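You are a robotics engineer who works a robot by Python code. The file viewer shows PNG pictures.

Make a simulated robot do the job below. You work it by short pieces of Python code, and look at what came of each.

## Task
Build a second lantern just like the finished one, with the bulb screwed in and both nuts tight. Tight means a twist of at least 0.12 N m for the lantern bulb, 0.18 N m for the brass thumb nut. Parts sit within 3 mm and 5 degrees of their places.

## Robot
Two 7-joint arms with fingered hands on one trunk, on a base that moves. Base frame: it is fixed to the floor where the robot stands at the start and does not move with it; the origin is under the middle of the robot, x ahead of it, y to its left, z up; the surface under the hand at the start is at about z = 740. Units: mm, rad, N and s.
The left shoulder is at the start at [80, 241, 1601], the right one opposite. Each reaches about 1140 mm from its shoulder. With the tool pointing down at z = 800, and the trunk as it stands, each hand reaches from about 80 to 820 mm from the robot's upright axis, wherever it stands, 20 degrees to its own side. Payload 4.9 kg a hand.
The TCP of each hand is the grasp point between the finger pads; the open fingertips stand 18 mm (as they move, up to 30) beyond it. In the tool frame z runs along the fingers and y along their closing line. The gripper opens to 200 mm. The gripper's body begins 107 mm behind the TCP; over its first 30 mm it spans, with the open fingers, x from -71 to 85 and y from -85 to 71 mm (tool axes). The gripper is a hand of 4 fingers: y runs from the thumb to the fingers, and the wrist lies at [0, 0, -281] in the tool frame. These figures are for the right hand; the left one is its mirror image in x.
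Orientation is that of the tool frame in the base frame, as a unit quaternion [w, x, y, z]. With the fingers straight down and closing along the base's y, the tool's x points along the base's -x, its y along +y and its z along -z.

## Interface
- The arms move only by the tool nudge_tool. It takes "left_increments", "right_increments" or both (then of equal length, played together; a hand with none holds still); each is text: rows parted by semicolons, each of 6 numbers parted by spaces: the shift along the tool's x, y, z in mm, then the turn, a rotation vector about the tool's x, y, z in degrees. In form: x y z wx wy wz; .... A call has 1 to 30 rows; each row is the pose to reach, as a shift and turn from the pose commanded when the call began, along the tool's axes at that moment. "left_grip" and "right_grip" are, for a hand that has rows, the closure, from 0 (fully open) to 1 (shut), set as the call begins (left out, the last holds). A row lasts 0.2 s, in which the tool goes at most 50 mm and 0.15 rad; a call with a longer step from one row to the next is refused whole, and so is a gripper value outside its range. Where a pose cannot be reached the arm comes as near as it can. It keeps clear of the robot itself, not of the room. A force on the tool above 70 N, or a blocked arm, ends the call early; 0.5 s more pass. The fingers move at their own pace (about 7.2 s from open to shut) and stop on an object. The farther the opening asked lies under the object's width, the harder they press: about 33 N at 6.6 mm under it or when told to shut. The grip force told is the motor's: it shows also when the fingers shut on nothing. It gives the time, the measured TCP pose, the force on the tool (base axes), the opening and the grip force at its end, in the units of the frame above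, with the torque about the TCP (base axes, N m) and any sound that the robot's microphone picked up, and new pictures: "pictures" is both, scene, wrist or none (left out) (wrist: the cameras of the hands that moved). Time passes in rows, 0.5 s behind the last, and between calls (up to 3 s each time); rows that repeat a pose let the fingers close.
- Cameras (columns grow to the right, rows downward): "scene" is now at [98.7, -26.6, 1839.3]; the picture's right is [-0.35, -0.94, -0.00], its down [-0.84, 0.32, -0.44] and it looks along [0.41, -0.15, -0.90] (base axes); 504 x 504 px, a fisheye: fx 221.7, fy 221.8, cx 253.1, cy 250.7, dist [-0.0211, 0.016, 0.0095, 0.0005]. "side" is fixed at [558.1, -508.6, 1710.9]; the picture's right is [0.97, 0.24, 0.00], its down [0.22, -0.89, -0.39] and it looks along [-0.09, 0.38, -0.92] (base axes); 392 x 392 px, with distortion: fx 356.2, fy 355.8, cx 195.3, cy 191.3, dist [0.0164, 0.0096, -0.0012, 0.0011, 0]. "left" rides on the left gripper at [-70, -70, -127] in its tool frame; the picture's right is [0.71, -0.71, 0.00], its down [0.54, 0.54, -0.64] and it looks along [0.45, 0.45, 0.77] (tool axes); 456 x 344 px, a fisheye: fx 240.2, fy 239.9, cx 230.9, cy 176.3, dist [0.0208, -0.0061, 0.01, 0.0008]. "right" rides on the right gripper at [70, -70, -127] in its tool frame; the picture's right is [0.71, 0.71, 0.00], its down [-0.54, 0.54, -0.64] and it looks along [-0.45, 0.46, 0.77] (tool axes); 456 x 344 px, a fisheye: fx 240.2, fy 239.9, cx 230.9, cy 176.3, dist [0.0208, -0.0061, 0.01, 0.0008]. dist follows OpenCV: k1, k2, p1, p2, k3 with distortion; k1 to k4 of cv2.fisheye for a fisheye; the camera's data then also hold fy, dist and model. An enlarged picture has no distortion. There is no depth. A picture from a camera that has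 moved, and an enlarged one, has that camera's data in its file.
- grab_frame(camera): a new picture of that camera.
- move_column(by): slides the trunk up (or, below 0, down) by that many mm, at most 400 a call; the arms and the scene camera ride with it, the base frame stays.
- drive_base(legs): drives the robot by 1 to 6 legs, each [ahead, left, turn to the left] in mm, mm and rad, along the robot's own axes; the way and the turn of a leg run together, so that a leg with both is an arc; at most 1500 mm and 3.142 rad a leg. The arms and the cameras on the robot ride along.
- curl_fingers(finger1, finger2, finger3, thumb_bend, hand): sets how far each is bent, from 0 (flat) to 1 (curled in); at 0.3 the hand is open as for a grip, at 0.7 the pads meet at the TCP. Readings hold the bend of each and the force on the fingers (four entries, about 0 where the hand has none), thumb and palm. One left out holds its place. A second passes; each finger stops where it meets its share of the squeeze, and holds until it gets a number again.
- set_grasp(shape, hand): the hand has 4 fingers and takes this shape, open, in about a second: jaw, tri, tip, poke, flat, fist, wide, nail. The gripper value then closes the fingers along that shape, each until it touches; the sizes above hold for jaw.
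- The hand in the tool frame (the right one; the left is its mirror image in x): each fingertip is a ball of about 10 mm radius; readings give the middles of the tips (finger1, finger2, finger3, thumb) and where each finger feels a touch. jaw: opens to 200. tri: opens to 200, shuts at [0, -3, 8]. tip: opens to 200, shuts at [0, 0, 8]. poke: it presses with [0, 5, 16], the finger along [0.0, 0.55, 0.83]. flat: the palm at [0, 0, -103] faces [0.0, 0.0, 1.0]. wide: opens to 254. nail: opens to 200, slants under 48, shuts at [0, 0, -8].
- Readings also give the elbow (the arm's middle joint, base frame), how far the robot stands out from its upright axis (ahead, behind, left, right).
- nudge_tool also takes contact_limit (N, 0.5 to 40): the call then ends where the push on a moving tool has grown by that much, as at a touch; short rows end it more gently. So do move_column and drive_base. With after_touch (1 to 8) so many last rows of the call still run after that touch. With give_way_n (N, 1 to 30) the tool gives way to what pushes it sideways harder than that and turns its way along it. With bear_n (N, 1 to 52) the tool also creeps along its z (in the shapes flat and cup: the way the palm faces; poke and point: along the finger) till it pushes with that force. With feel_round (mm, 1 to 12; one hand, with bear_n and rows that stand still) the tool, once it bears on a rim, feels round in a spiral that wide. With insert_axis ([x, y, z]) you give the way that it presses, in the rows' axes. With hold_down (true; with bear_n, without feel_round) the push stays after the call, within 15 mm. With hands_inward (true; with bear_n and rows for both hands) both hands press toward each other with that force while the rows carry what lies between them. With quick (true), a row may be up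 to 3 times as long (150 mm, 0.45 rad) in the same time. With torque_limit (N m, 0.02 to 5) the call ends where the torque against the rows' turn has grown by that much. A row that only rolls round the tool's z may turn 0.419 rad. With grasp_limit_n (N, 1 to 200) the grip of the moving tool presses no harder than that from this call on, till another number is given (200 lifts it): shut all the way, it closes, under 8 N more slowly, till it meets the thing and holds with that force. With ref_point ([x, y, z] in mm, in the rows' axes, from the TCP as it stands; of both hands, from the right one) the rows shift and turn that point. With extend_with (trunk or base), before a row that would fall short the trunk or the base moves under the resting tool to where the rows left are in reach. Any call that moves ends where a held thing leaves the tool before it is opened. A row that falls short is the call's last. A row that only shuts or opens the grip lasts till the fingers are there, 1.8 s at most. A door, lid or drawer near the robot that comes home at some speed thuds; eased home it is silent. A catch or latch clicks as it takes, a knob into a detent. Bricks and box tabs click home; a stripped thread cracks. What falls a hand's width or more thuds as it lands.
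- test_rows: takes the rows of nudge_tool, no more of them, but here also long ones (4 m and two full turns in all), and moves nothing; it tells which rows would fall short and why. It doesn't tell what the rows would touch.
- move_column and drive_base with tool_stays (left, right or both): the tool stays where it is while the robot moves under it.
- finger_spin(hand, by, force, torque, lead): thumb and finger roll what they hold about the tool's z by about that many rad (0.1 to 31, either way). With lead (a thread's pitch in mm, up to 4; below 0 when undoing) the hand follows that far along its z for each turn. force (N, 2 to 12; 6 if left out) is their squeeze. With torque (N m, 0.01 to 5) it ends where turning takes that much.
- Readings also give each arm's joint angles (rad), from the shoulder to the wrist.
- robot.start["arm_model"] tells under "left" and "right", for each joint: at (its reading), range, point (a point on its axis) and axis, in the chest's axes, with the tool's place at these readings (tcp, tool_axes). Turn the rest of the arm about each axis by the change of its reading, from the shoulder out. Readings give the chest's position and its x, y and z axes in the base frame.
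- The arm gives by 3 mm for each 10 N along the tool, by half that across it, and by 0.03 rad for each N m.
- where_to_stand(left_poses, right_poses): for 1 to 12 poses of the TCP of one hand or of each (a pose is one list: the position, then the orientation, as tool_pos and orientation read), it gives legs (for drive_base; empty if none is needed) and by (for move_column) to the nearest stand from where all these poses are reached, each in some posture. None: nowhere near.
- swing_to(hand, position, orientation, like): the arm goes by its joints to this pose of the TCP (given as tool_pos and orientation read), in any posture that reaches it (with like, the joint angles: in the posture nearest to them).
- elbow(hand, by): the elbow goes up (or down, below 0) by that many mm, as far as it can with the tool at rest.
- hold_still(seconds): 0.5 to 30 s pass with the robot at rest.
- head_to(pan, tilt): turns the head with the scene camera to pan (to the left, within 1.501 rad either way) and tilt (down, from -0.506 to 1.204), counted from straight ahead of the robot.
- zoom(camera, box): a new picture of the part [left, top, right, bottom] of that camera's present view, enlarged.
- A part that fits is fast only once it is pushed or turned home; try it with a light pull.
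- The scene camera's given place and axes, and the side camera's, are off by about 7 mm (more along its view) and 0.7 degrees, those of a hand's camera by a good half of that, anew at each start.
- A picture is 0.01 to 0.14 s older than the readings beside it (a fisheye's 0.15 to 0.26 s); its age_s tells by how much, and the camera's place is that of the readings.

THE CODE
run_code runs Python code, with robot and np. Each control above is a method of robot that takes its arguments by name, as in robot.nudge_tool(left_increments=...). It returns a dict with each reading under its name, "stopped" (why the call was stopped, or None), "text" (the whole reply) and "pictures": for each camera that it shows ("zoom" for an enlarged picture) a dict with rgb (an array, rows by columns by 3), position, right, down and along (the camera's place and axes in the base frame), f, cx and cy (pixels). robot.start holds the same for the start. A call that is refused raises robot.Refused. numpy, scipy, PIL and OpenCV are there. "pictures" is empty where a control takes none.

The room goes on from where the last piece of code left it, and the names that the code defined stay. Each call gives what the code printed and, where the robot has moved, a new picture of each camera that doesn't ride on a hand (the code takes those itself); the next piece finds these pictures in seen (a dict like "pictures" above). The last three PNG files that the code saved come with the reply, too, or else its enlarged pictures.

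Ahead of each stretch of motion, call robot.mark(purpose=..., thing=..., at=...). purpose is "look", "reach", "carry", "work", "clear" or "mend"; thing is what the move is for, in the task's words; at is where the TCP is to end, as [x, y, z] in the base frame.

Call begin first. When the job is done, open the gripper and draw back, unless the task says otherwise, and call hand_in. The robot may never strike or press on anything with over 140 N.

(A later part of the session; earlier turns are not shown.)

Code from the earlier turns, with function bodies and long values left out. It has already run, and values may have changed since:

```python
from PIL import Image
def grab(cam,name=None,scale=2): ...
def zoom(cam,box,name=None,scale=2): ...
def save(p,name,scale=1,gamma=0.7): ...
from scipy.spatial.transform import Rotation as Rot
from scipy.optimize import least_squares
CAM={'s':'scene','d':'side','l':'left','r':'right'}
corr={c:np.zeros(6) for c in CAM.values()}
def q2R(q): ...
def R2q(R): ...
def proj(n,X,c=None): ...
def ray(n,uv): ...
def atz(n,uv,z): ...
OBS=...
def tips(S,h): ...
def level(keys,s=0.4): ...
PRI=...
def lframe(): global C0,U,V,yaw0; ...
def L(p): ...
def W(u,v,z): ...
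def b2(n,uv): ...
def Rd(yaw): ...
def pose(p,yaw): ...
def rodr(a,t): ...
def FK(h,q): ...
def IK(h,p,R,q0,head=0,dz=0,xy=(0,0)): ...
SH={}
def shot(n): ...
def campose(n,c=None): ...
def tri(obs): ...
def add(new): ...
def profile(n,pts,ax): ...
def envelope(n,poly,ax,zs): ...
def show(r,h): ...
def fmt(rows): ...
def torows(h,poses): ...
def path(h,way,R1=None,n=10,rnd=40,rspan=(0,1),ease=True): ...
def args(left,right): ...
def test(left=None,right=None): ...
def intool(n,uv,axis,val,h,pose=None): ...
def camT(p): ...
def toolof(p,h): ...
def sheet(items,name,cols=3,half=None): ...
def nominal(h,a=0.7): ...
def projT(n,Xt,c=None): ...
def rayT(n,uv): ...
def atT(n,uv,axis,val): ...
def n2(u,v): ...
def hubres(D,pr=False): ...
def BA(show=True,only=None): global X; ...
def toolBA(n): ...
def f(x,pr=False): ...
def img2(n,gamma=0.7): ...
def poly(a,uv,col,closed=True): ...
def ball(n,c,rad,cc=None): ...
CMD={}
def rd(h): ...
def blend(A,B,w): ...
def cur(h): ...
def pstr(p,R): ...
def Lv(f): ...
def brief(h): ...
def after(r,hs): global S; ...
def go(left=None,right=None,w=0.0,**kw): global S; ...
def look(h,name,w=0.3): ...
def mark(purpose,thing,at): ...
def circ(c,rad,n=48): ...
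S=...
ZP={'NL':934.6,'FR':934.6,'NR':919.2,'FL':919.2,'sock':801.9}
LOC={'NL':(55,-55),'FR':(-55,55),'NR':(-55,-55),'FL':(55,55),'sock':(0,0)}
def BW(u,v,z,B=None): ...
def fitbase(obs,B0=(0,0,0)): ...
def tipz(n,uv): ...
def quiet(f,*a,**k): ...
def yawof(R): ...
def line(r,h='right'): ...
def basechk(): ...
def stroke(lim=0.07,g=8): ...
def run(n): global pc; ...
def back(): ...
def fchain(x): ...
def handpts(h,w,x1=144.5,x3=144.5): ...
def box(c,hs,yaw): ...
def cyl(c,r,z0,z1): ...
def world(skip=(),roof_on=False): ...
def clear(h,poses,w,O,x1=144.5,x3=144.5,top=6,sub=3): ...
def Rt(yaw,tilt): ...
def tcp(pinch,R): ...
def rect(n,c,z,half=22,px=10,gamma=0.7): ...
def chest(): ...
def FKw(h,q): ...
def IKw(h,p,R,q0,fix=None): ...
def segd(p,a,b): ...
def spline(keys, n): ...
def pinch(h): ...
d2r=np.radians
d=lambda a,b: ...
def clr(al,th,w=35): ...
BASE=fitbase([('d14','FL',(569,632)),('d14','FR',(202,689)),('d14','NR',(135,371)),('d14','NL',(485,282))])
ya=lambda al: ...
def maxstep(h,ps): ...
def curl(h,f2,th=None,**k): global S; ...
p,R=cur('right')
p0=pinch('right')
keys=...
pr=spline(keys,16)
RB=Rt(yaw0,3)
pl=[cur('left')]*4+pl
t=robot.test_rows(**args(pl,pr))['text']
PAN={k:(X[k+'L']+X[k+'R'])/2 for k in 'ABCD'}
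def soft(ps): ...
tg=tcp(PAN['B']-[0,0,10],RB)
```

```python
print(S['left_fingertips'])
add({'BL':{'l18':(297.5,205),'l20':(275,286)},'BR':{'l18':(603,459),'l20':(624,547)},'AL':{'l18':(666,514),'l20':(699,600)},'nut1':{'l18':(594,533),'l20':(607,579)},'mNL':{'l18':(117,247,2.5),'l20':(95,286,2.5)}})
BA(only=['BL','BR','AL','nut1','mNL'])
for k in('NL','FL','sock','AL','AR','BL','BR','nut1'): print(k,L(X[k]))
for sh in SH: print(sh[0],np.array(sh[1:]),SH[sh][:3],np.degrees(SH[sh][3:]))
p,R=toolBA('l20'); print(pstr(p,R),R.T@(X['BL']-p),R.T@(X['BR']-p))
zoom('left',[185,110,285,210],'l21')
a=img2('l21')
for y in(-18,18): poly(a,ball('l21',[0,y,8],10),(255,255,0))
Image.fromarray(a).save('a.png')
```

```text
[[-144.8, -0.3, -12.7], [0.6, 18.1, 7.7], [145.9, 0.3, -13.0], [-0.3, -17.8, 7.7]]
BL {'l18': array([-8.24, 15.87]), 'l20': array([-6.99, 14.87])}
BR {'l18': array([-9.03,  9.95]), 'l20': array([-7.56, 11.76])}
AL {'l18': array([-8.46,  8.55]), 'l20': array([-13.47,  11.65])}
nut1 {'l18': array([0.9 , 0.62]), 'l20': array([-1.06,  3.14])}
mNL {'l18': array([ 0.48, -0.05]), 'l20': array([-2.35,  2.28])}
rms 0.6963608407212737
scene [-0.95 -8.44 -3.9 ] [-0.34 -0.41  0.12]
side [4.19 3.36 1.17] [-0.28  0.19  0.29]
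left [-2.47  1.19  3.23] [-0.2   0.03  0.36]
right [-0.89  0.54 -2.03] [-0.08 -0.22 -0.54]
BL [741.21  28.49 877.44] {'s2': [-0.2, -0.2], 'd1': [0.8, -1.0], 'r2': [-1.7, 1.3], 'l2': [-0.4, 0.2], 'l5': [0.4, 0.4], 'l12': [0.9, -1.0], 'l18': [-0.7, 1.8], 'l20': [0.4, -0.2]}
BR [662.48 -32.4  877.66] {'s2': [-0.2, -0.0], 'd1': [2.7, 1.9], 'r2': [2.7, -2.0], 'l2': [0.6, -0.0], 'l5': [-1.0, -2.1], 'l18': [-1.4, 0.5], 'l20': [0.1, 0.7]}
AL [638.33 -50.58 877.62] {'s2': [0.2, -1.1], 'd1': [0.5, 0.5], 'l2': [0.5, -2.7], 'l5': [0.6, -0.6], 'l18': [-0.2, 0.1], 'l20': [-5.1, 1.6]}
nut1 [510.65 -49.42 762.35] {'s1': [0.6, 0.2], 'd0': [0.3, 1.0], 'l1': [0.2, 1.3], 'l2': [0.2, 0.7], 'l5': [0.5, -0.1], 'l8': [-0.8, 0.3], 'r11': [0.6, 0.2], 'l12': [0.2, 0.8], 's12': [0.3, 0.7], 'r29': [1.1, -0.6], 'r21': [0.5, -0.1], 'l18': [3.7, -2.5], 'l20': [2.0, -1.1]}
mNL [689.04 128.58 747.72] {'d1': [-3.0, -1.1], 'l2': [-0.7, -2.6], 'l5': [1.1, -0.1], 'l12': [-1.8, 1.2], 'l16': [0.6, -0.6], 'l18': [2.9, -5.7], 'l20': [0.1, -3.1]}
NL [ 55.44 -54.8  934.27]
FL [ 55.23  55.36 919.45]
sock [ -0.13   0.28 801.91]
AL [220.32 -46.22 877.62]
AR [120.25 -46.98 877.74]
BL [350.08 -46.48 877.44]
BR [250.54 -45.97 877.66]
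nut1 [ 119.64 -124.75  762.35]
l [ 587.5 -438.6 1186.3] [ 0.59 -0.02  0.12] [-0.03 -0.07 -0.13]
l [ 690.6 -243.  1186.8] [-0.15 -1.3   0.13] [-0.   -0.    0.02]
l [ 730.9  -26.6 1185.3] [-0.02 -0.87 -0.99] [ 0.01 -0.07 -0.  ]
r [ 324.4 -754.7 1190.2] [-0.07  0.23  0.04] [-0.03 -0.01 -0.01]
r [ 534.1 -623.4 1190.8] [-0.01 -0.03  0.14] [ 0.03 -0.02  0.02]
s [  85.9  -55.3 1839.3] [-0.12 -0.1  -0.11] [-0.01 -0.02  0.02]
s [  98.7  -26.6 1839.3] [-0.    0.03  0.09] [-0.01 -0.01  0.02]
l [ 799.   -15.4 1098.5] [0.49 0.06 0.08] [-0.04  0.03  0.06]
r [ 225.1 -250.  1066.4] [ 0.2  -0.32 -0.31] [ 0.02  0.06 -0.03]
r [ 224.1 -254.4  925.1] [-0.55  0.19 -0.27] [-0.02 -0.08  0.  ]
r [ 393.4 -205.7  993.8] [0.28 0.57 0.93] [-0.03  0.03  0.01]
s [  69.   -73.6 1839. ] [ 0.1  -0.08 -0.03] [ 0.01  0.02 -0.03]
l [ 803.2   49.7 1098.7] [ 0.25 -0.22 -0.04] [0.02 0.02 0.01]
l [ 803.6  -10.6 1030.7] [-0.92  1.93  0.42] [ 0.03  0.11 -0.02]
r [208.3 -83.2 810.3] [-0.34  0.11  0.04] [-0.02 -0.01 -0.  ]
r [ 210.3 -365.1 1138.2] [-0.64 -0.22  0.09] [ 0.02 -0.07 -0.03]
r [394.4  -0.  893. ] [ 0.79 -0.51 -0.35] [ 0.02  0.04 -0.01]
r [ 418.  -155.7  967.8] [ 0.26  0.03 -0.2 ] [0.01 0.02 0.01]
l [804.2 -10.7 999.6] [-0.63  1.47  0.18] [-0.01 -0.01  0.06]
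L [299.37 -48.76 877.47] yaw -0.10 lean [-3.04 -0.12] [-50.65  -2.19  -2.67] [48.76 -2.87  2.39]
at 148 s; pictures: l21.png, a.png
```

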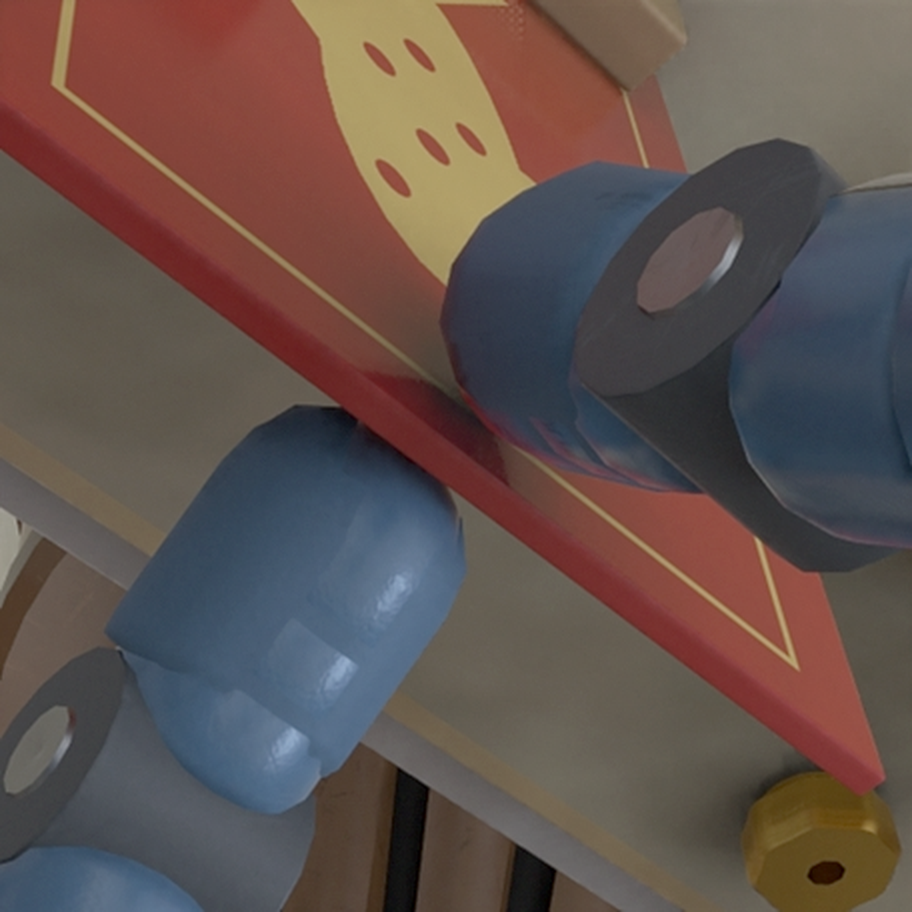

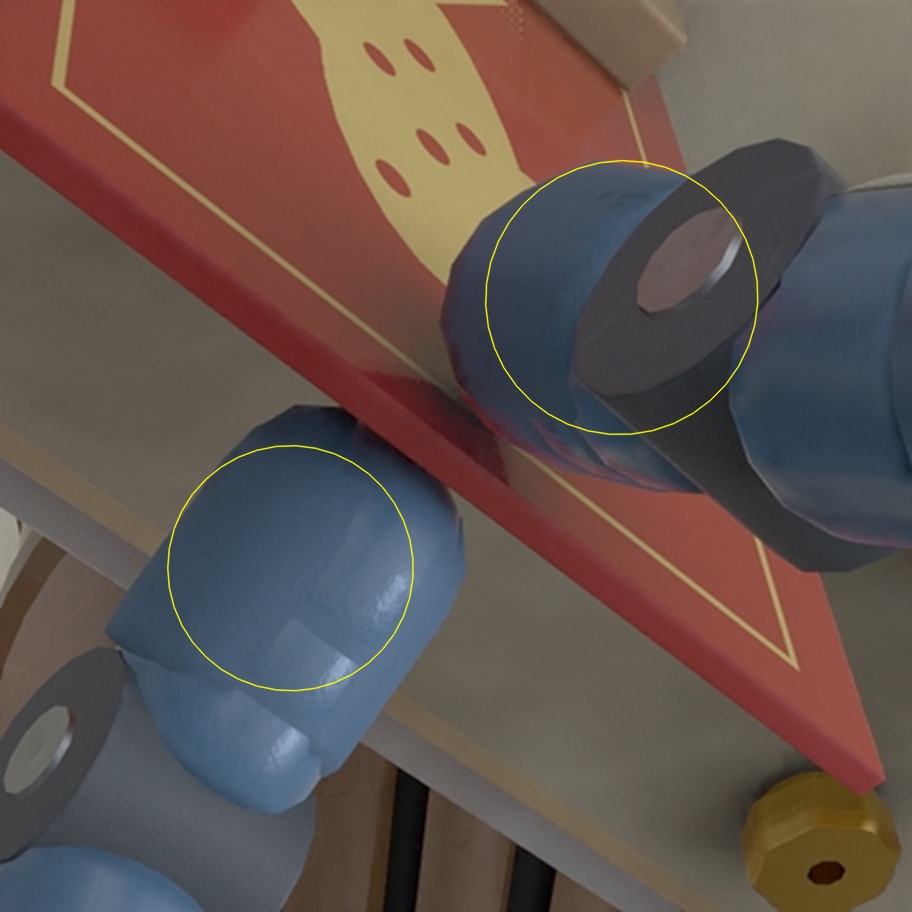

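```python
PAN={k:(X[k+'L']+X[k+'R'])/2 for k in 'ABCD'}
CMD['left']=blend(CMD['left'],toolBA('l20'),0.85)
RB=Rt(yaw0,12); tg=tcp(PAN['B']-[0,0,10.5],RB)
print(clear('left',[(tg,RB)],4,world(('panB',)),116,116))
r=go(left=path('left',[tg],RB,n=3))
r=go(left=[(tg,RB)],left_grip=1,grasp_limit_n=15)
look('left','l22'); zoom('left',[110,50,350,290],'l23'); print(S['left_fingertips'])
```

```text
Traceback (most recent call last):
  File "code62", line 5, in <module>
    print(clear('left',[(tg,RB)],4,world(('panB',)),116,116))
                                   ~~~~~^^^^^^^^^^^
  File "code43", line 36, in world
    for k in('nut1','nut2'): O[k]=cyl(X[k],13.5,747,762.5)
                                      ~^^^
KeyError: 'nut2'
at 148 s; pictures: none, as the robot has not moved
```

```python
zoom('side',[105,185,155,235],'d19')
NUT2=W(-153,-122,762.4)
_BA=BA
def BA(**k):
    _BA(**k); X['nut2']=NUT2
X['nut2']=NUT2
print(clear('left',[(tg,RB)],4,world(('panB',)),116,116))
r=go(left=path('left',[tg],RB,n=3))
r=go(left=[(tg,RB)],left_grip=1,grasp_limit_n=15)
look('left','l22'); zoom('left',[110,50,350,290],'l23'); print(S['left_fingertips'])
```

```text
[('panA', (7.1, 'f32', 0.0)), ('table', (89.1, 'f12', 0.0)), ('standB', (92.2, 'f22', 0.0)), ('postNL', (103.2, 'f32', 0.0)), ('studNL', (111.9, 'f32', 0.0)), ('standA', (119.8, 'f32', 0.0))]
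t 149.3 stopped None
left read L [302.8  -44.77 874.7 ] yaw 0.11 lean [-11.96   0.17] | cmd L [302.02 -46.23 875.07] yaw -0.00 lean [-11.91  -0.  ]
   F [ 0.24 -0.32  0.  ] M [-0.02  0.03 -0.01] w 17.3 gf 0.0 [0.0, 0.0, 0.0, 0.0, 0.0, 0.0] tips [0.6, 18.1, 7.7] [-0.4, -18.9, 7.5] q [-0.38  0.38  1.08  1.38 -0.21 -1.74  2.17]
t 150.8 stopped None
left read L [302.64 -44.89 874.6 ] yaw 0.10 lean [-11.82   0.1 ] | cmd L [302.02 -46.23 875.07] yaw -0.00 lean [-11.91  -0.  ]
   F [-0.48 -0.36  0.3 ] M [-0.   -0.01  0.  ] w 0.2 gf 15.4 [0.1, 14.0, 0.0, 0.0, 13.8, 0.0] tips [-0.1, 7.9, 7.8] [0.1, -8.6, 6.8] q [-0.38  0.38  1.08  1.38 -0.21 -1.74  2.17]
  * left_mean force [-0.07, 0.1, 0.28]
  * left_touch [None, [0.4, 0.6, 8.2], None, [-0.4, -2.1, 7.5]]
  * right_mean force [0.13, 0.16, 0.12]
left cam L [302.42 -45.   875.47] yaw 0.22 lean [-11.85   0.17]
[[-134.5, 0.4, -4.6], [-0.1, 7.9, 7.8], [133.6, -0.5, -3.8], [0.1, -8.6, 6.8]]
at 151 s; pictures: scene, side, d19.png, l22.png, l23.png
```

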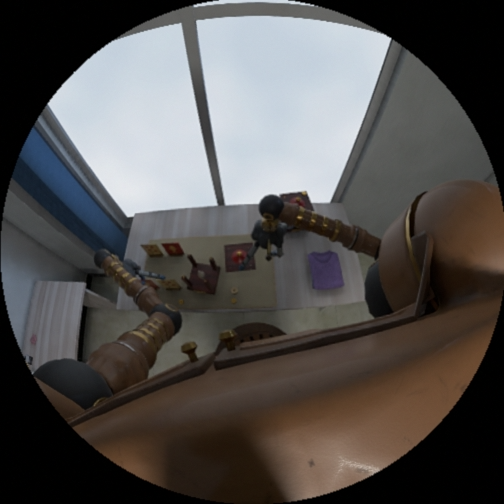

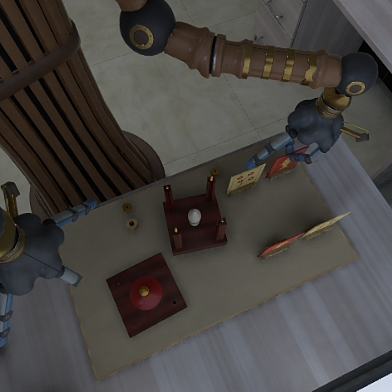

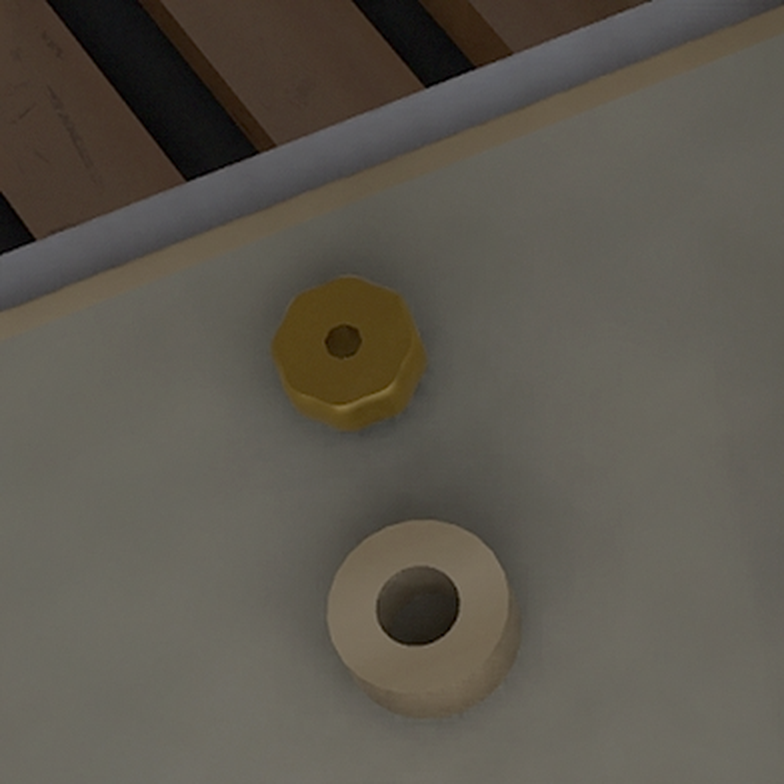

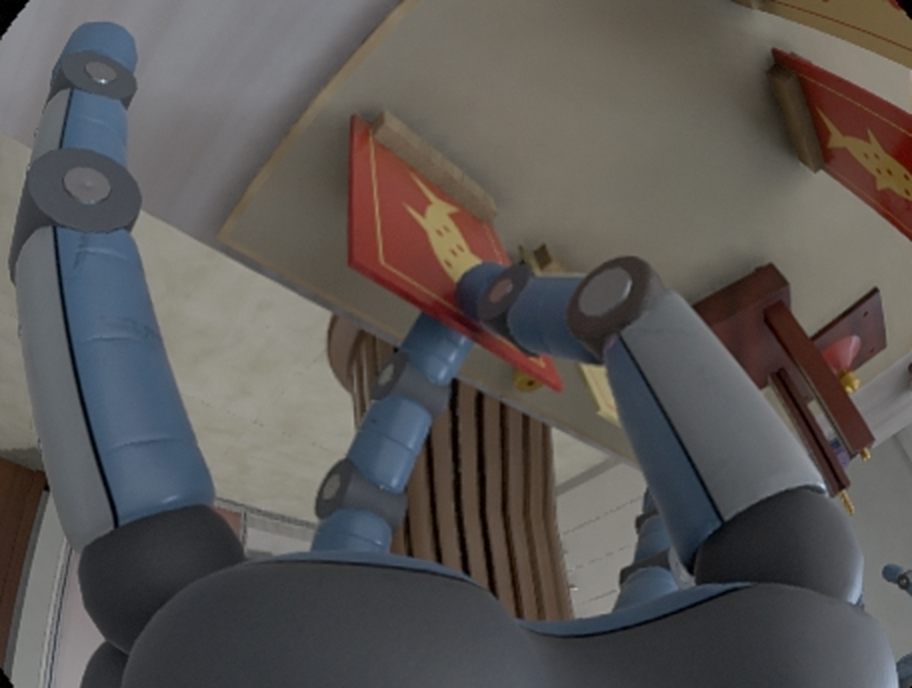

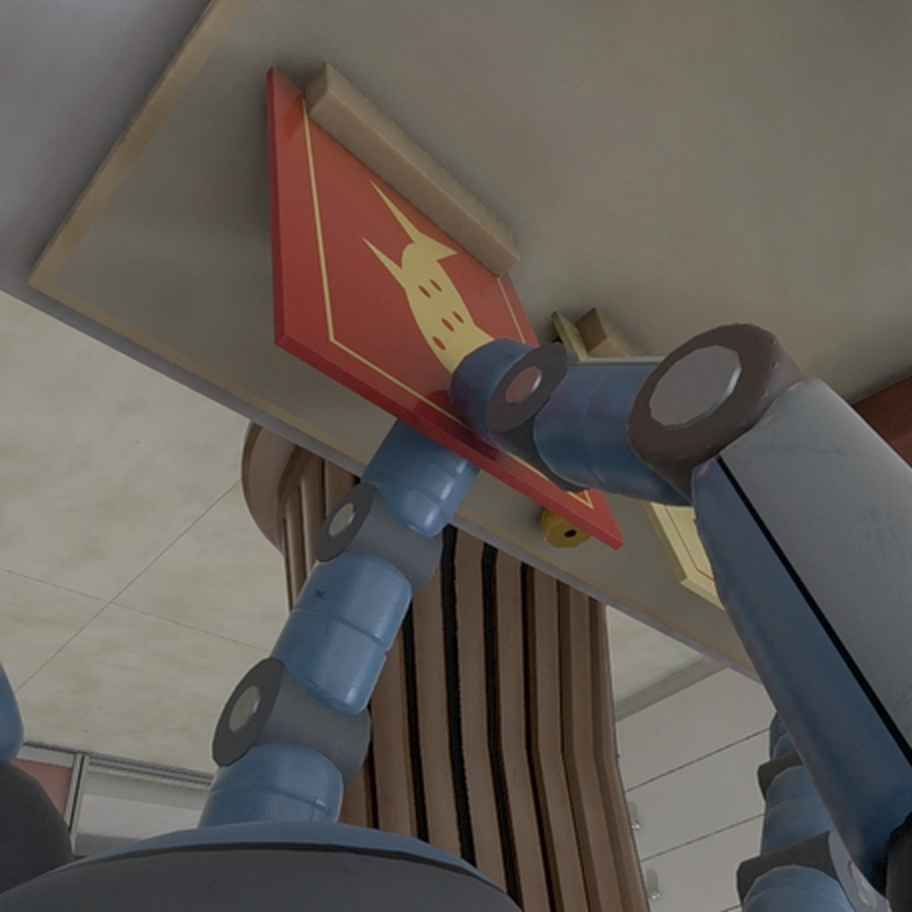

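```python
NUT2=atz('d19',(343,341),762.4); X['nut2']=NUT2; print(L(NUT2))
zoom('side',[150,160,250,260],'d20')
p0=pinch('left'); yb=yaw0+BASE[2]
keys=[(0,p0,yaw0,12),(2,p0+[0,0,25],yaw0,12),(6,p0+[0,0,165]-10*U,yaw0,12),(10,W(150,-52,1075),yaw0+BASE[2]*0.5,12),(14,BW(4,-55,1068),yb,12),(16,BW(0,-55,1059.3),yb,12),(17,BW(0,-55,1059),yb,12)]
pl=spline(keys,17); print(maxstep('left',pl)); test(pl)
```

```text
[-155.48 -122.84  762.4 ]
(np.float64(45.72300511798111), np.float64(0.032814593734243745))
every row is in reach
left fingertips at the last pose, as now bent (base frame): [[587.0, -113.0, 1043.0], [464.0, -164.0, 1059.0], [352.0, -228.0, 1098.0], [471.0, -180.0, 1060.0]]
at 151 s; pictures: scene, side, d20.png
```

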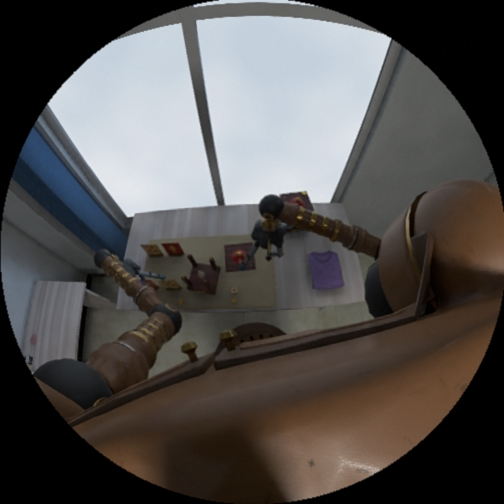

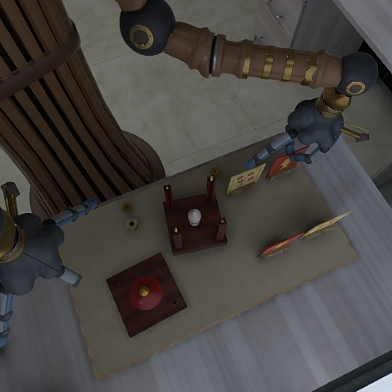

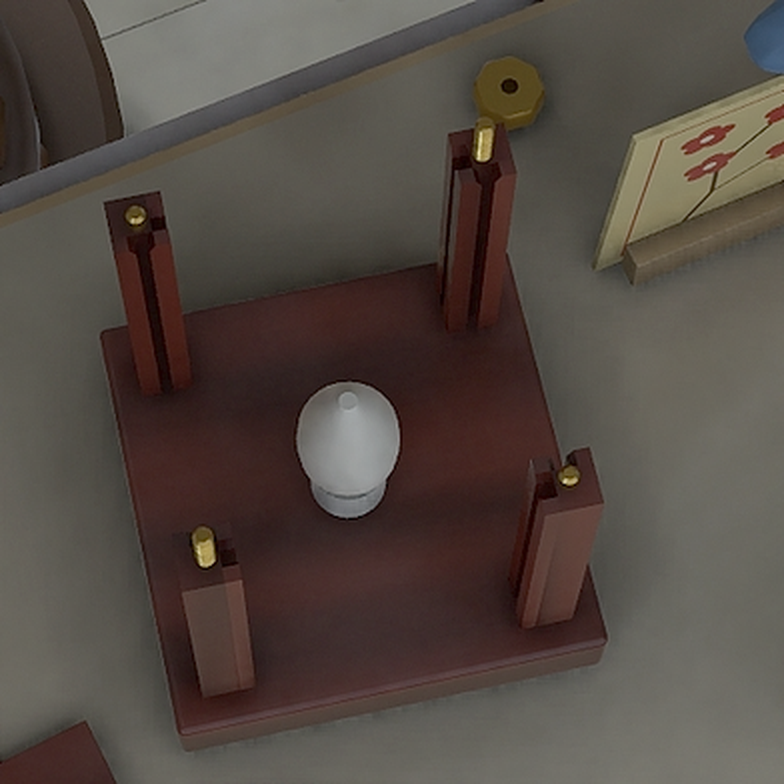

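```python
for k in('AL','BL','BR'):
    for n in('l18','l20'): OBS[k].pop(n,None)
BA(only=[])
BASE=fitbase([('d20','FL',(569,475)),('d20','FR',(202,532)),('d20','NR',(135,214)),('d20','NL',(485,124))])
CMD['left']=blend(CMD['left'],rd('left'),0.5)
p0=pinch('left'); yb=yaw0+BASE[2]
keys=[(0,p0,yaw0,12),(2,p0+[0,0,22],yaw0,12),(6,p0+[0,0,160]-10*U,yaw0,12),(10,W(150,-52,1075),yaw0+BASE[2]*0.5,12),(14,BW(4,-55,1070),yb,12),(16,BW(0,-55,1060.3),yb,12),(17,BW(0,-55,1060),yb,12)]
pl=spline(keys,17)
mark('carry','red panel',BW(0,-55,908))
r=go(left=pl,w=0.2)
look('left','l24'); zoom('left',[155,35,285,165],'l25'); zoom('side',[150,150,250,250],'d21'); print(S['left_fingertips'])
```

```text
rms 0.5944983917806882
scene [ 0.17 -8.06 -3.94] [-0.33 -0.46  0.09]
side [3.5  3.24 1.21] [-0.28  0.21  0.23]
left [-1.52  1.38  2.87] [-0.24 -0.    0.27]
right [-1.18  0.38 -2.21] [-0.11 -0.18 -0.56]
base [-0.89 -1.34] -11.400304178150297 res [ 0.29 -0.23 -0.05  0.75 -0.14 -0.35 -0.1  -0.18]
t 154.5 stopped None
left read L [  12.15  -54.17 1067.8 ] yaw -11.16 lean [-11.68  -2.39] | cmd L [  11.75  -54.76 1067.98] yaw -11.35 lean [-11.68  -2.36]
   F [-0.29  0.54  0.5 ] M [0.   0.03 0.01] w 0.2 gf 15.2 [0.1, 14.0, 0.0, 0.0, 14.0, 0.0] tips [-0.1, 7.9, 7.8] [0.1, -8.6, 6.8] q [-1.25  1.19  1.98  2.1  -1.   -1.65  1.67]
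  * left_touch [None, [-0.7, 2.1, 8.3], None, [0.2, -2.3, 7.6]]
left cam L [  11.73  -54.64 1067.56] yaw -11.04 lean [-11.64  -2.29]
[[-116.4, 0.6, 5.6], [-0.1, 7.9, 7.8], [116.4, 0.5, 6.2], [0.1, -8.6, 6.8]]
at 154 s; pictures: scene, side, l24.png, l25.png, d21.png
```

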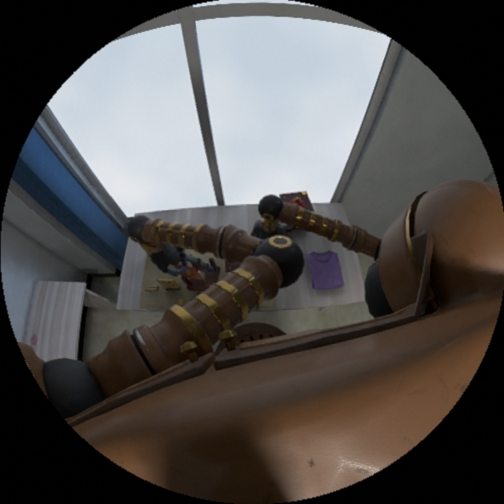

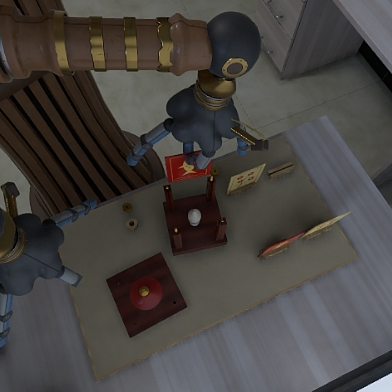

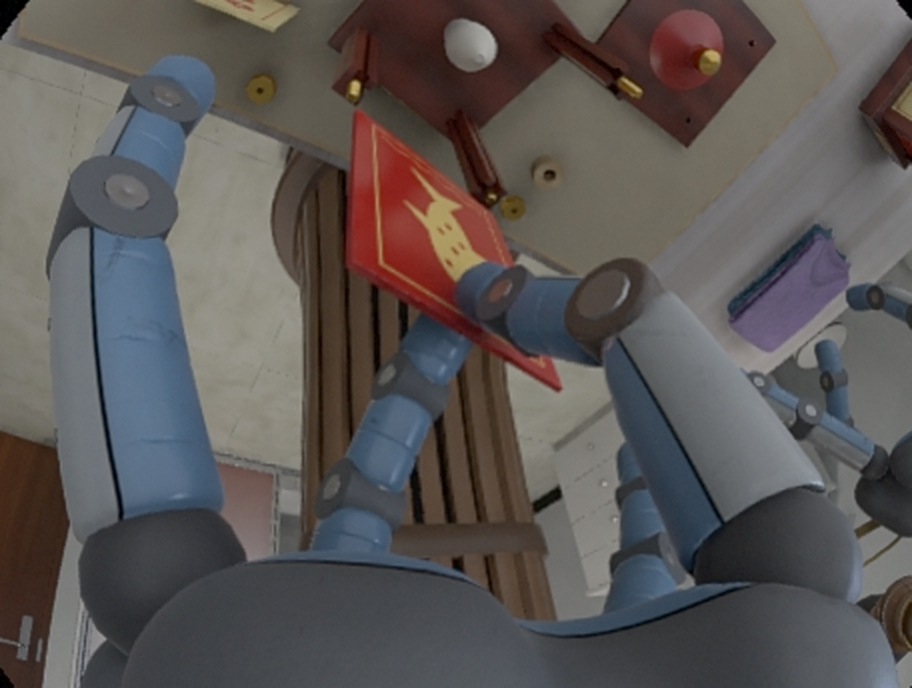

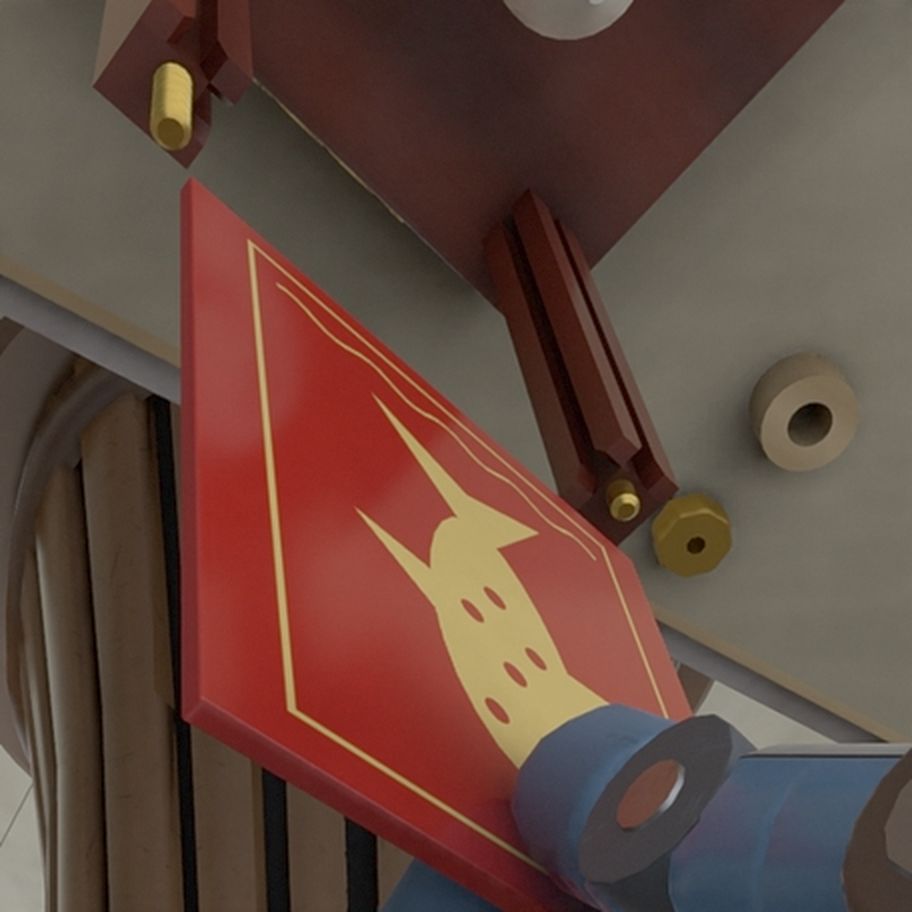

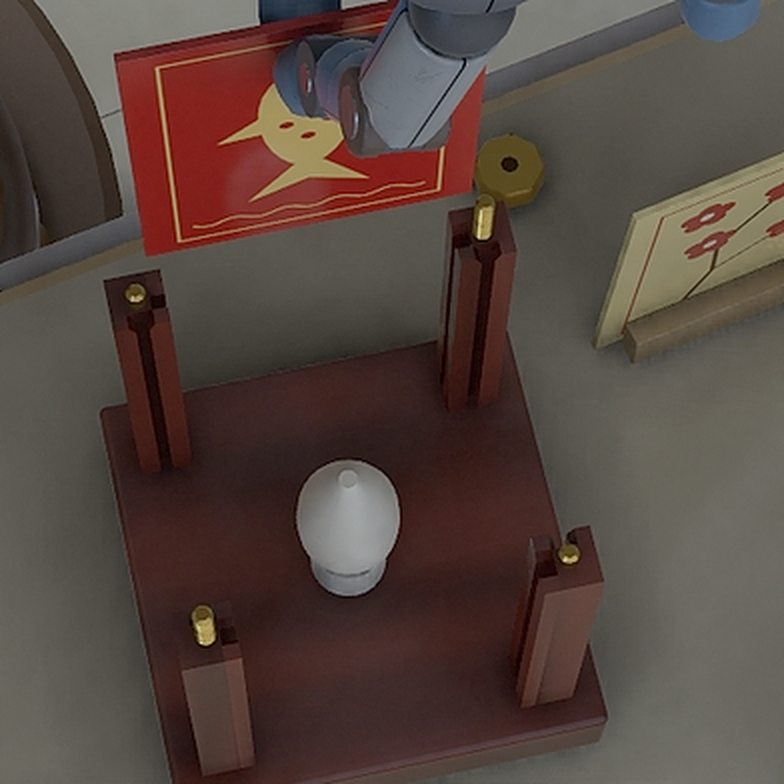

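```python
ZP.update(NL=934.9,FR=934.9,NR=919.5,FL=919.5)
def cshot(n,z): return corr[CAM[n[0]]]+z
def fitheld(obs,marks,P0,R0,model,extra=(),esig=(),verbose=True):
    # obs: (image, key, uv); marks: (image, name, uv); model(key,extra)->point in the held thing's frame
    shots=sorted({shot(o[0]) for o in obs+marks}); ns=len(shots); ne=len(extra)
    def f(x):
        p=P0+x[:3]; R=Rot.from_rotvec(x[3:6]).as_matrix()@R0; B=BASE+x[6:9]; e=np.array(extra)+x[9:9+ne]; Z=x[9+ne:].reshape(ns,6); r=[]
        for n,k,uv in obs: r+=list((proj(n,p+R@model(k,e),cshot(n,Z[shots.index(shot(n))]))-uv[:2])/(uv[2] if len(uv)>2 else 1.0))
        for n,k,uv in marks:
            Q=BW(*LOC[k],ZP[k],B) if k in LOC else X[k]
            r+=list((proj(n,Q,cshot(n,Z[shots.index(shot(n))]))-uv[:2])/(uv[2] if len(uv)>2 else 1.2))
        r+=list(x[6:9]/[1,1,0.01])+list(x[9:9+ne]/np.array(esig))+list(x[:3]/5)+list(x[3:6]/0.03)
        for s_,z in zip(shots,Z): r+=list(z/(np.array([1.2]*3+[0.002]*3)*(0.15 if s_[0]=='d' else 1)))
        return np.array(r)
    s=least_squares(f,np.zeros(9+ne+6*ns),x_scale='jac'); x=s.x
    sd=np.sqrt(np.diag(np.linalg.inv(s.jac.T@s.jac)))
    if verbose:
        print('res',s.fun[:2*len(obs)],s.fun[2*len(obs):2*len(obs+marks)]); print('dims',np.array(extra)+x[9:9+ne],'base',(BASE+x[6:9])*[1,1,57.3],'sd',sd[:3],np.degrees(sd[3:6]))
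    for s_,z in zip(shots,x[9+ne:].reshape(ns,6)):
        if s_[0]!='d': SH[s_]=z
    return P0+x[:3],Rot.from_rotvec(x[3:6]).as_matrix()@R0,BASE+x[6:9]
def panel(k,e): return np.array([k[0]*e[0]/2,k[1]*2.0,k[2]*e[1]])   # x along tool -x, y toward tool +y, z up; origin: middle of the lower edge
def Rz(a): return Rot.from_euler('z',a).as_matrix()
def slotpose(slot,yawrel,z,B): return BW(*slot,z,B),Rz(yaw0+B[2]+yawrel)
def report(pp,Rp,B,slot,yawrel):
    p,R=slotpose(slot,yawrel,0,B)
    print('corners (along, across, z):',R.T@(pp+Rp@[50,0,0]-p),R.T@(pp+Rp@[-50,0,0]-p),'rot deg',np.degrees(Rot.from_matrix(R.T@Rp).as_rotvec()))
obs=[('l25',(1,-1,0),(191,177)),('l25',(-1,-1,0),(634,560)),('l25',(1,-1,1),(200,697)),('l25',(1,1,1),(183,718)),('l24',(-1,-1,1),(562,386)),
('d21',(-1,-1,0),(146,256)),('d21',(1,-1,0),(473,191)),('d21',(-1,-1,1),(116,66)),('d21',(-1,1,1),(115,53))]
marks=[('l25','NL',(171,135)),('l25','NR',(627,510)),('l24','FR',(637,93)),('l24','hNL',(688,121)),('l24','hNR',(752,43)),('l24','nut1',(261,90)),('l25','nut2',(696,545)),('d21','NR',(135,292)),('d21','NL',(485,202)),('d21','FL',(569,553)),('d21','FR',(202,610)),('d21','nut1',(509,164))]
slot,yr=(0,-55),0
pp,Rp,B=fitheld(obs,marks,*slotpose(slot,yr,940,BASE),panel,(100,130),(0.5,0.5)); report(pp,Rp,B,slot,yr); print(pstr(*toolBA('l25')))
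# groove size from the earlier close view
for uv in[(96,175),(300,45),(183,160),(343,88),(390,435),(541,571),(332,287),(807,56)]: print(uv,L(atz('r19',uv,913))-L(atz('r19',(569,166),919.5)),L(atz('r19',uv,908))-L(atz('r19',(569,166),919.5)))
```

```text
res [ 2.24 -1.29 -2.31  0.23  3.91 -3.52 -5.81  4.33  1.39  2.47  1.39 -1.92 -2.5   0.61  0.24  2.84 -1.52  2.17] [ -0.69  -3.1    7.14   4.     7.52   2.61 -51.17 -51.13 -43.93  64.11   3.44  -1.76  19.22  -3.78   2.12  -4.11   2.15  -2.99   0.35  -3.27   0.34  -1.39
  -0.56   3.49]
dims [100.12 128.99] base [  0.74  -2.93 -11.56] sd [0.27 0.28 0.56] [0.1  0.1  0.11]
corners (along, across, z): [ 49.74   3.45 939.11] [-50.26   3.58 938.79] rot deg [ 2.34 -0.18 -0.07]
L [  13.44  -54.76 1064.42] yaw -11.48 lean [-11.18  -3.17]
(96, 175) [-4.47  9.01 -6.5 ] [ -3.31  11.09 -11.5 ]
(300, 45) [-3.4   3.99 -6.5 ] [ -2.16   5.64 -11.5 ]
(183, 160) [-3.43  7.48 -6.5 ] [ -2.18   9.43 -11.5 ]
(343, 88) [-2.18  4.02 -6.5 ] [ -0.82   5.68 -11.5 ]
(390, 435) [ 4.04  8.99 -6.5 ] [  5.93  11.07 -11.5 ]
(541, 571) [ 8.88  9.02 -6.5 ] [ 11.19  11.1  -11.5 ]
(332, 287) [ 0.7   7.35 -6.5 ] [  2.3    9.28 -11.5 ]
(807, 56) [ 3.91 -3.09 -6.5 ] [  5.79  -2.05 -11.5 ]
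at 154 s; pictures: none, as the robot has not moved
```

```python
marks[3]=('l24','hNR',(688,121)); marks[4]=('l24','hFR',(752,43))
pp,Rp,B=fitheld(obs,marks,*slotpose(slot,yr,940,BASE),panel,(100,130),(0.5,0.5)); report(pp,Rp,B,slot,yr); print(pstr(*toolBA('l25')),'| cmd',pstr(*cur('left')))
```

```text
res [ 0.67  0.96 -1.25 -1.04  4.42 -4.15 -4.84  3.67  2.18  0.76  1.04  1.47 -0.4  -0.02  0.32 -0.51 -1.64 -1.14] [-0.19 -0.27 -0.27  0.59  1.91  1.99  1.06 -0.24  0.48  0.66 -0.5   0.71 -0.31 -0.81  0.38 -0.54  0.34 -0.82  0.03 -1.05  0.09  2.51  0.33  0.65]
dims [100.57 129.01] base [ -0.85  -1.1  -11.27] sd [0.27 0.28 0.56] [0.1  0.09 0.11]
corners (along, across, z): [ 50.48   2.55 942.87] [-49.52   1.89 942.93] rot deg [1.58 0.04 0.38]
L [  13.48  -52.84 1069.45] yaw -11.12 lean [-11.67  -2.34] | cmd L [  11.74  -54.73 1067.85] yaw -11.26 lean [-11.67  -2.34]
at 154 s; pictures: none, as the robot has not moved
```

```python
def panel(k,e): return np.array([k[0]*e[0]/2,k[1]*1.45,k[2]*e[1]])
pp,Rp,B=fitheld(obs,marks,*slotpose(slot,yr,940,BASE),panel,(100,130),(0.5,0.5)); report(pp,Rp,B,slot,yr); BASE=B
def setheld(n,pp,Rp,h='left'):
    global HELD
    CMD[h]=toolBA(n); p,R=CMD[h]; HELD=(Rp.T@(p-pp),Rp.T@R)
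def heldpose(z,du=0,dv=0):
    p,R=slotpose(slot,yr,z,BASE); p=p+R@[du,dv,0]; return p+R@HELD[0],R@HELD[1]
setheld('l25',pp,Rp)
pl=[blend(cur('left'),heldpose(939),0.6)]+[heldpose(z) for z in(937,932,927,922,918,915,912,909,905,900)]
mark('carry','red panel',heldpose(781)[0])
r=go(left=pl,contact_limit=2.5)
look('left','l26'); zoom('left',[155,35,285,165],'l27'); zoom('side',[150,150,250,250],'d22')
```

```text
res [ 0.3   0.82 -0.96 -0.92  1.   -0.3  -1.11 -0.36  1.84  1.83  1.06  1.36 -0.43 -0.22  0.14 -2.26 -1.01  0.86] [-0.42 -0.41 -0.2   0.55  1.92  1.88  1.08 -0.25  0.49  0.61 -0.57  0.72 -0.3  -0.71  0.2  -0.49  0.14 -0.84 -0.09 -1.09 -0.02  2.55  0.34  0.67]
dims [100.54 129.19] base [ -0.9   -1.12 -11.26] sd [0.27 0.28 0.56] [0.1  0.09 0.11]
corners (along, across, z): [ 50.54   1.96 943.05] [-49.46   1.27 943.14] rot deg [1.42 0.06 0.39]
t 157.2 stopped None
left read L [  12.78  -54.32 1023.1 ] yaw -11.63 lean [-11.77  -1.13] | cmd L [  12.96  -54.55 1026.33] yaw -11.52 lean [-11.86  -1.03]
   F [ 0.47 -0.78  0.2 ] M [-0.02 -0.04 -0.02] w 0.2 gf 15.4 [0.0, 14.6, 0.1, 0.0, 14.6, 0.0] tips [-0.1, 7.9, 7.8] [-0.5, -8.9, 7.0] q [-1.25  1.15  2.05  2.04 -0.92 -1.59  1.67]
  * left_touch [None, [-0.3, 1.0, 7.4], None, [0.3, -1.9, 7.0]]
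left cam L [  12.46  -54.79 1024.02] yaw -11.59 lean [-11.63  -1.06]
at 157 s; pictures: scene, side, l26.png, l27.png, d22.png
```

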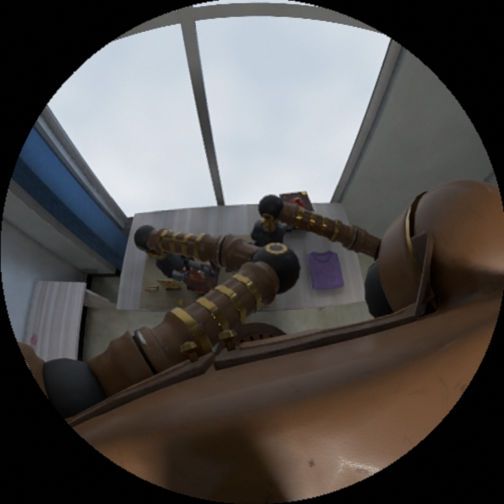

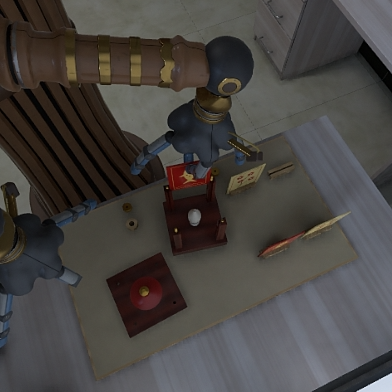

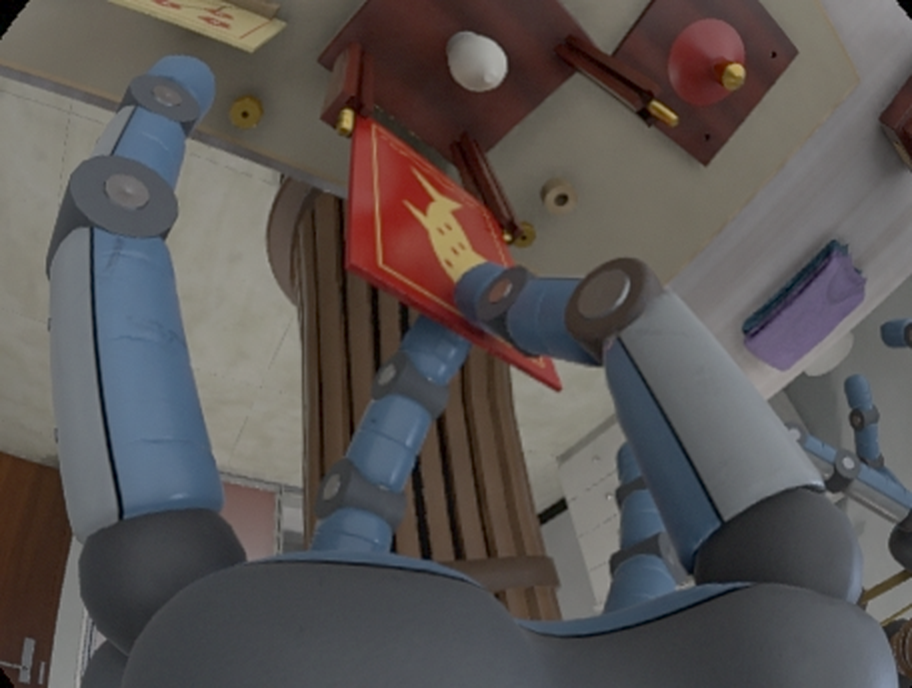

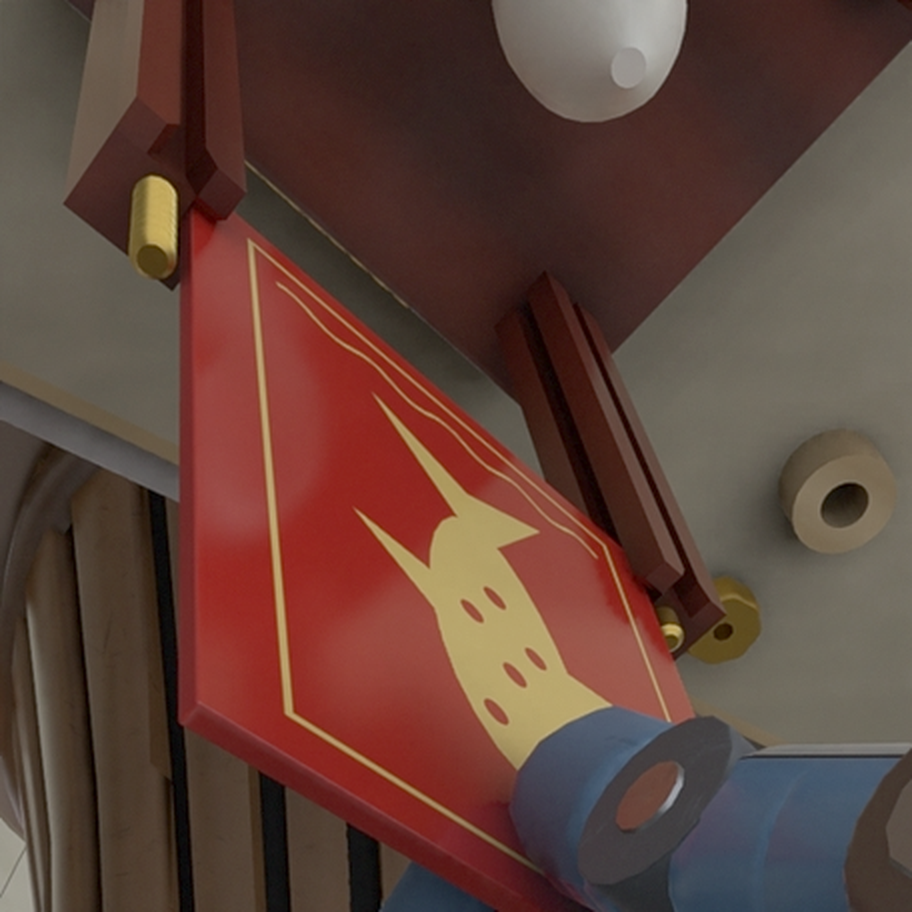

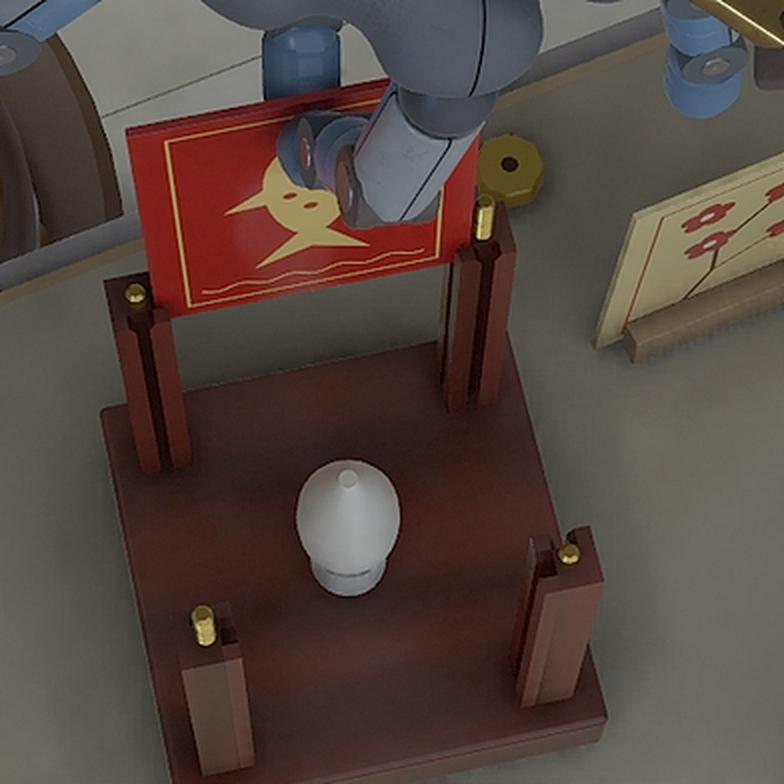

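```python
def pivot(ps,deg):
    p,R=ps; c=p+R@[0,0,7.6]; R2=R@Rot.from_euler('y',d2r(deg)).as_matrix(); return c-R2@[0,0,7.6],R2
PAN['A']=PAN['A']+3*V
print(clear('left',[heldpose(784)],4,world(('panB',)),116,116,top=3),clear('left',[pivot(heldpose(784),-7)],4,world(('panB',)),116,116,top=3))
pl=[pivot(heldpose(z),a) for z,a in((892,0),(878,0),(860,0),(842,-1),(825,-3),(810,-5),(799,-6.5),(793,-7))]
r=go(left=pl)
if not r['stopped'] and np.linalg.norm(r['left_force'])<4:
    r=go(left=[pivot(heldpose(z),-7) for z in(790,787.5,785.5,784,782.5,781,779.5,778)],contact_limit=3)
look('left','l28',0.5); zoom('side',[150,150,250,250],'d23')
```

```text
[('panA', (1.1, 'f12', 0.0)), ('postNL', (33.1, 'f22', 0.0)), ('studNL', (35.9, 'f10', 0.0))] [('panA', (11.0, 'f12', 0.0)), ('postNL', (34.2, 'f22', 0.0)), ('studNL', (35.1, 'f10', 0.0))]
t 159.2 stopped None
left read L [  9.94 -54.73 918.3 ] yaw -11.80 lean [-5.36  0.44] | cmd L [ 12.06 -54.74 919.46] yaw -11.52 lean [-5.09  0.38]
   F [2.36 0.04 0.4 ] M [ 0.05 -0.05 -0.02] w 0.2 gf 14.4 [0.1, 14.9, 0.0, 0.1, 14.8, 0.1] tips [-0.1, 7.9, 7.8] [-0.5, -8.9, 7.0] q [-1.32  1.04  2.17  1.88 -0.8  -1.33  1.76]
  * left_touch [None, [0.4, 1.0, 8.3], None, [0.0, -1.2, 7.1]]
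t 161.4 stopped stopped in row 8 (left hand): the force on the tool changed by as much as was asked; the commanded pose now lies on the row's line, as far along as the tool got
left read L [ 10.39 -55.64 908.1 ] yaw -11.90 lean [-5.52  0.49] | cmd L [ 10.39 -55.64 908.1 ] yaw -11.90 lean [-5.52  0.49]
   F [ 1.78 -0.02  1.8 ] M [ 0.   -0.1  -0.04] w 0.2 gf 14.7 [0.0, 15.3, 0.1, 0.0, 15.0, 0.0] tips [-0.1, 7.9, 7.8] [-0.5, -8.9, 7.0] q [-1.32  1.03  2.18  1.85 -0.79 -1.32  1.76]
  * left_touch [None, [0.1, 0.8, 7.9], None, [-0.1, -2.2, 6.6]]
  * stopped in row 8 (left hand) the force on the tool changed by as much as was asked; the commanded pose now lies on the row's line, as far along as the tool got
left cam L [ 10.42 -56.19 907.75] yaw -11.85 lean [-5.38  0.55]
at 161 s; pictures: scene, side, l28.png, d23.png
```

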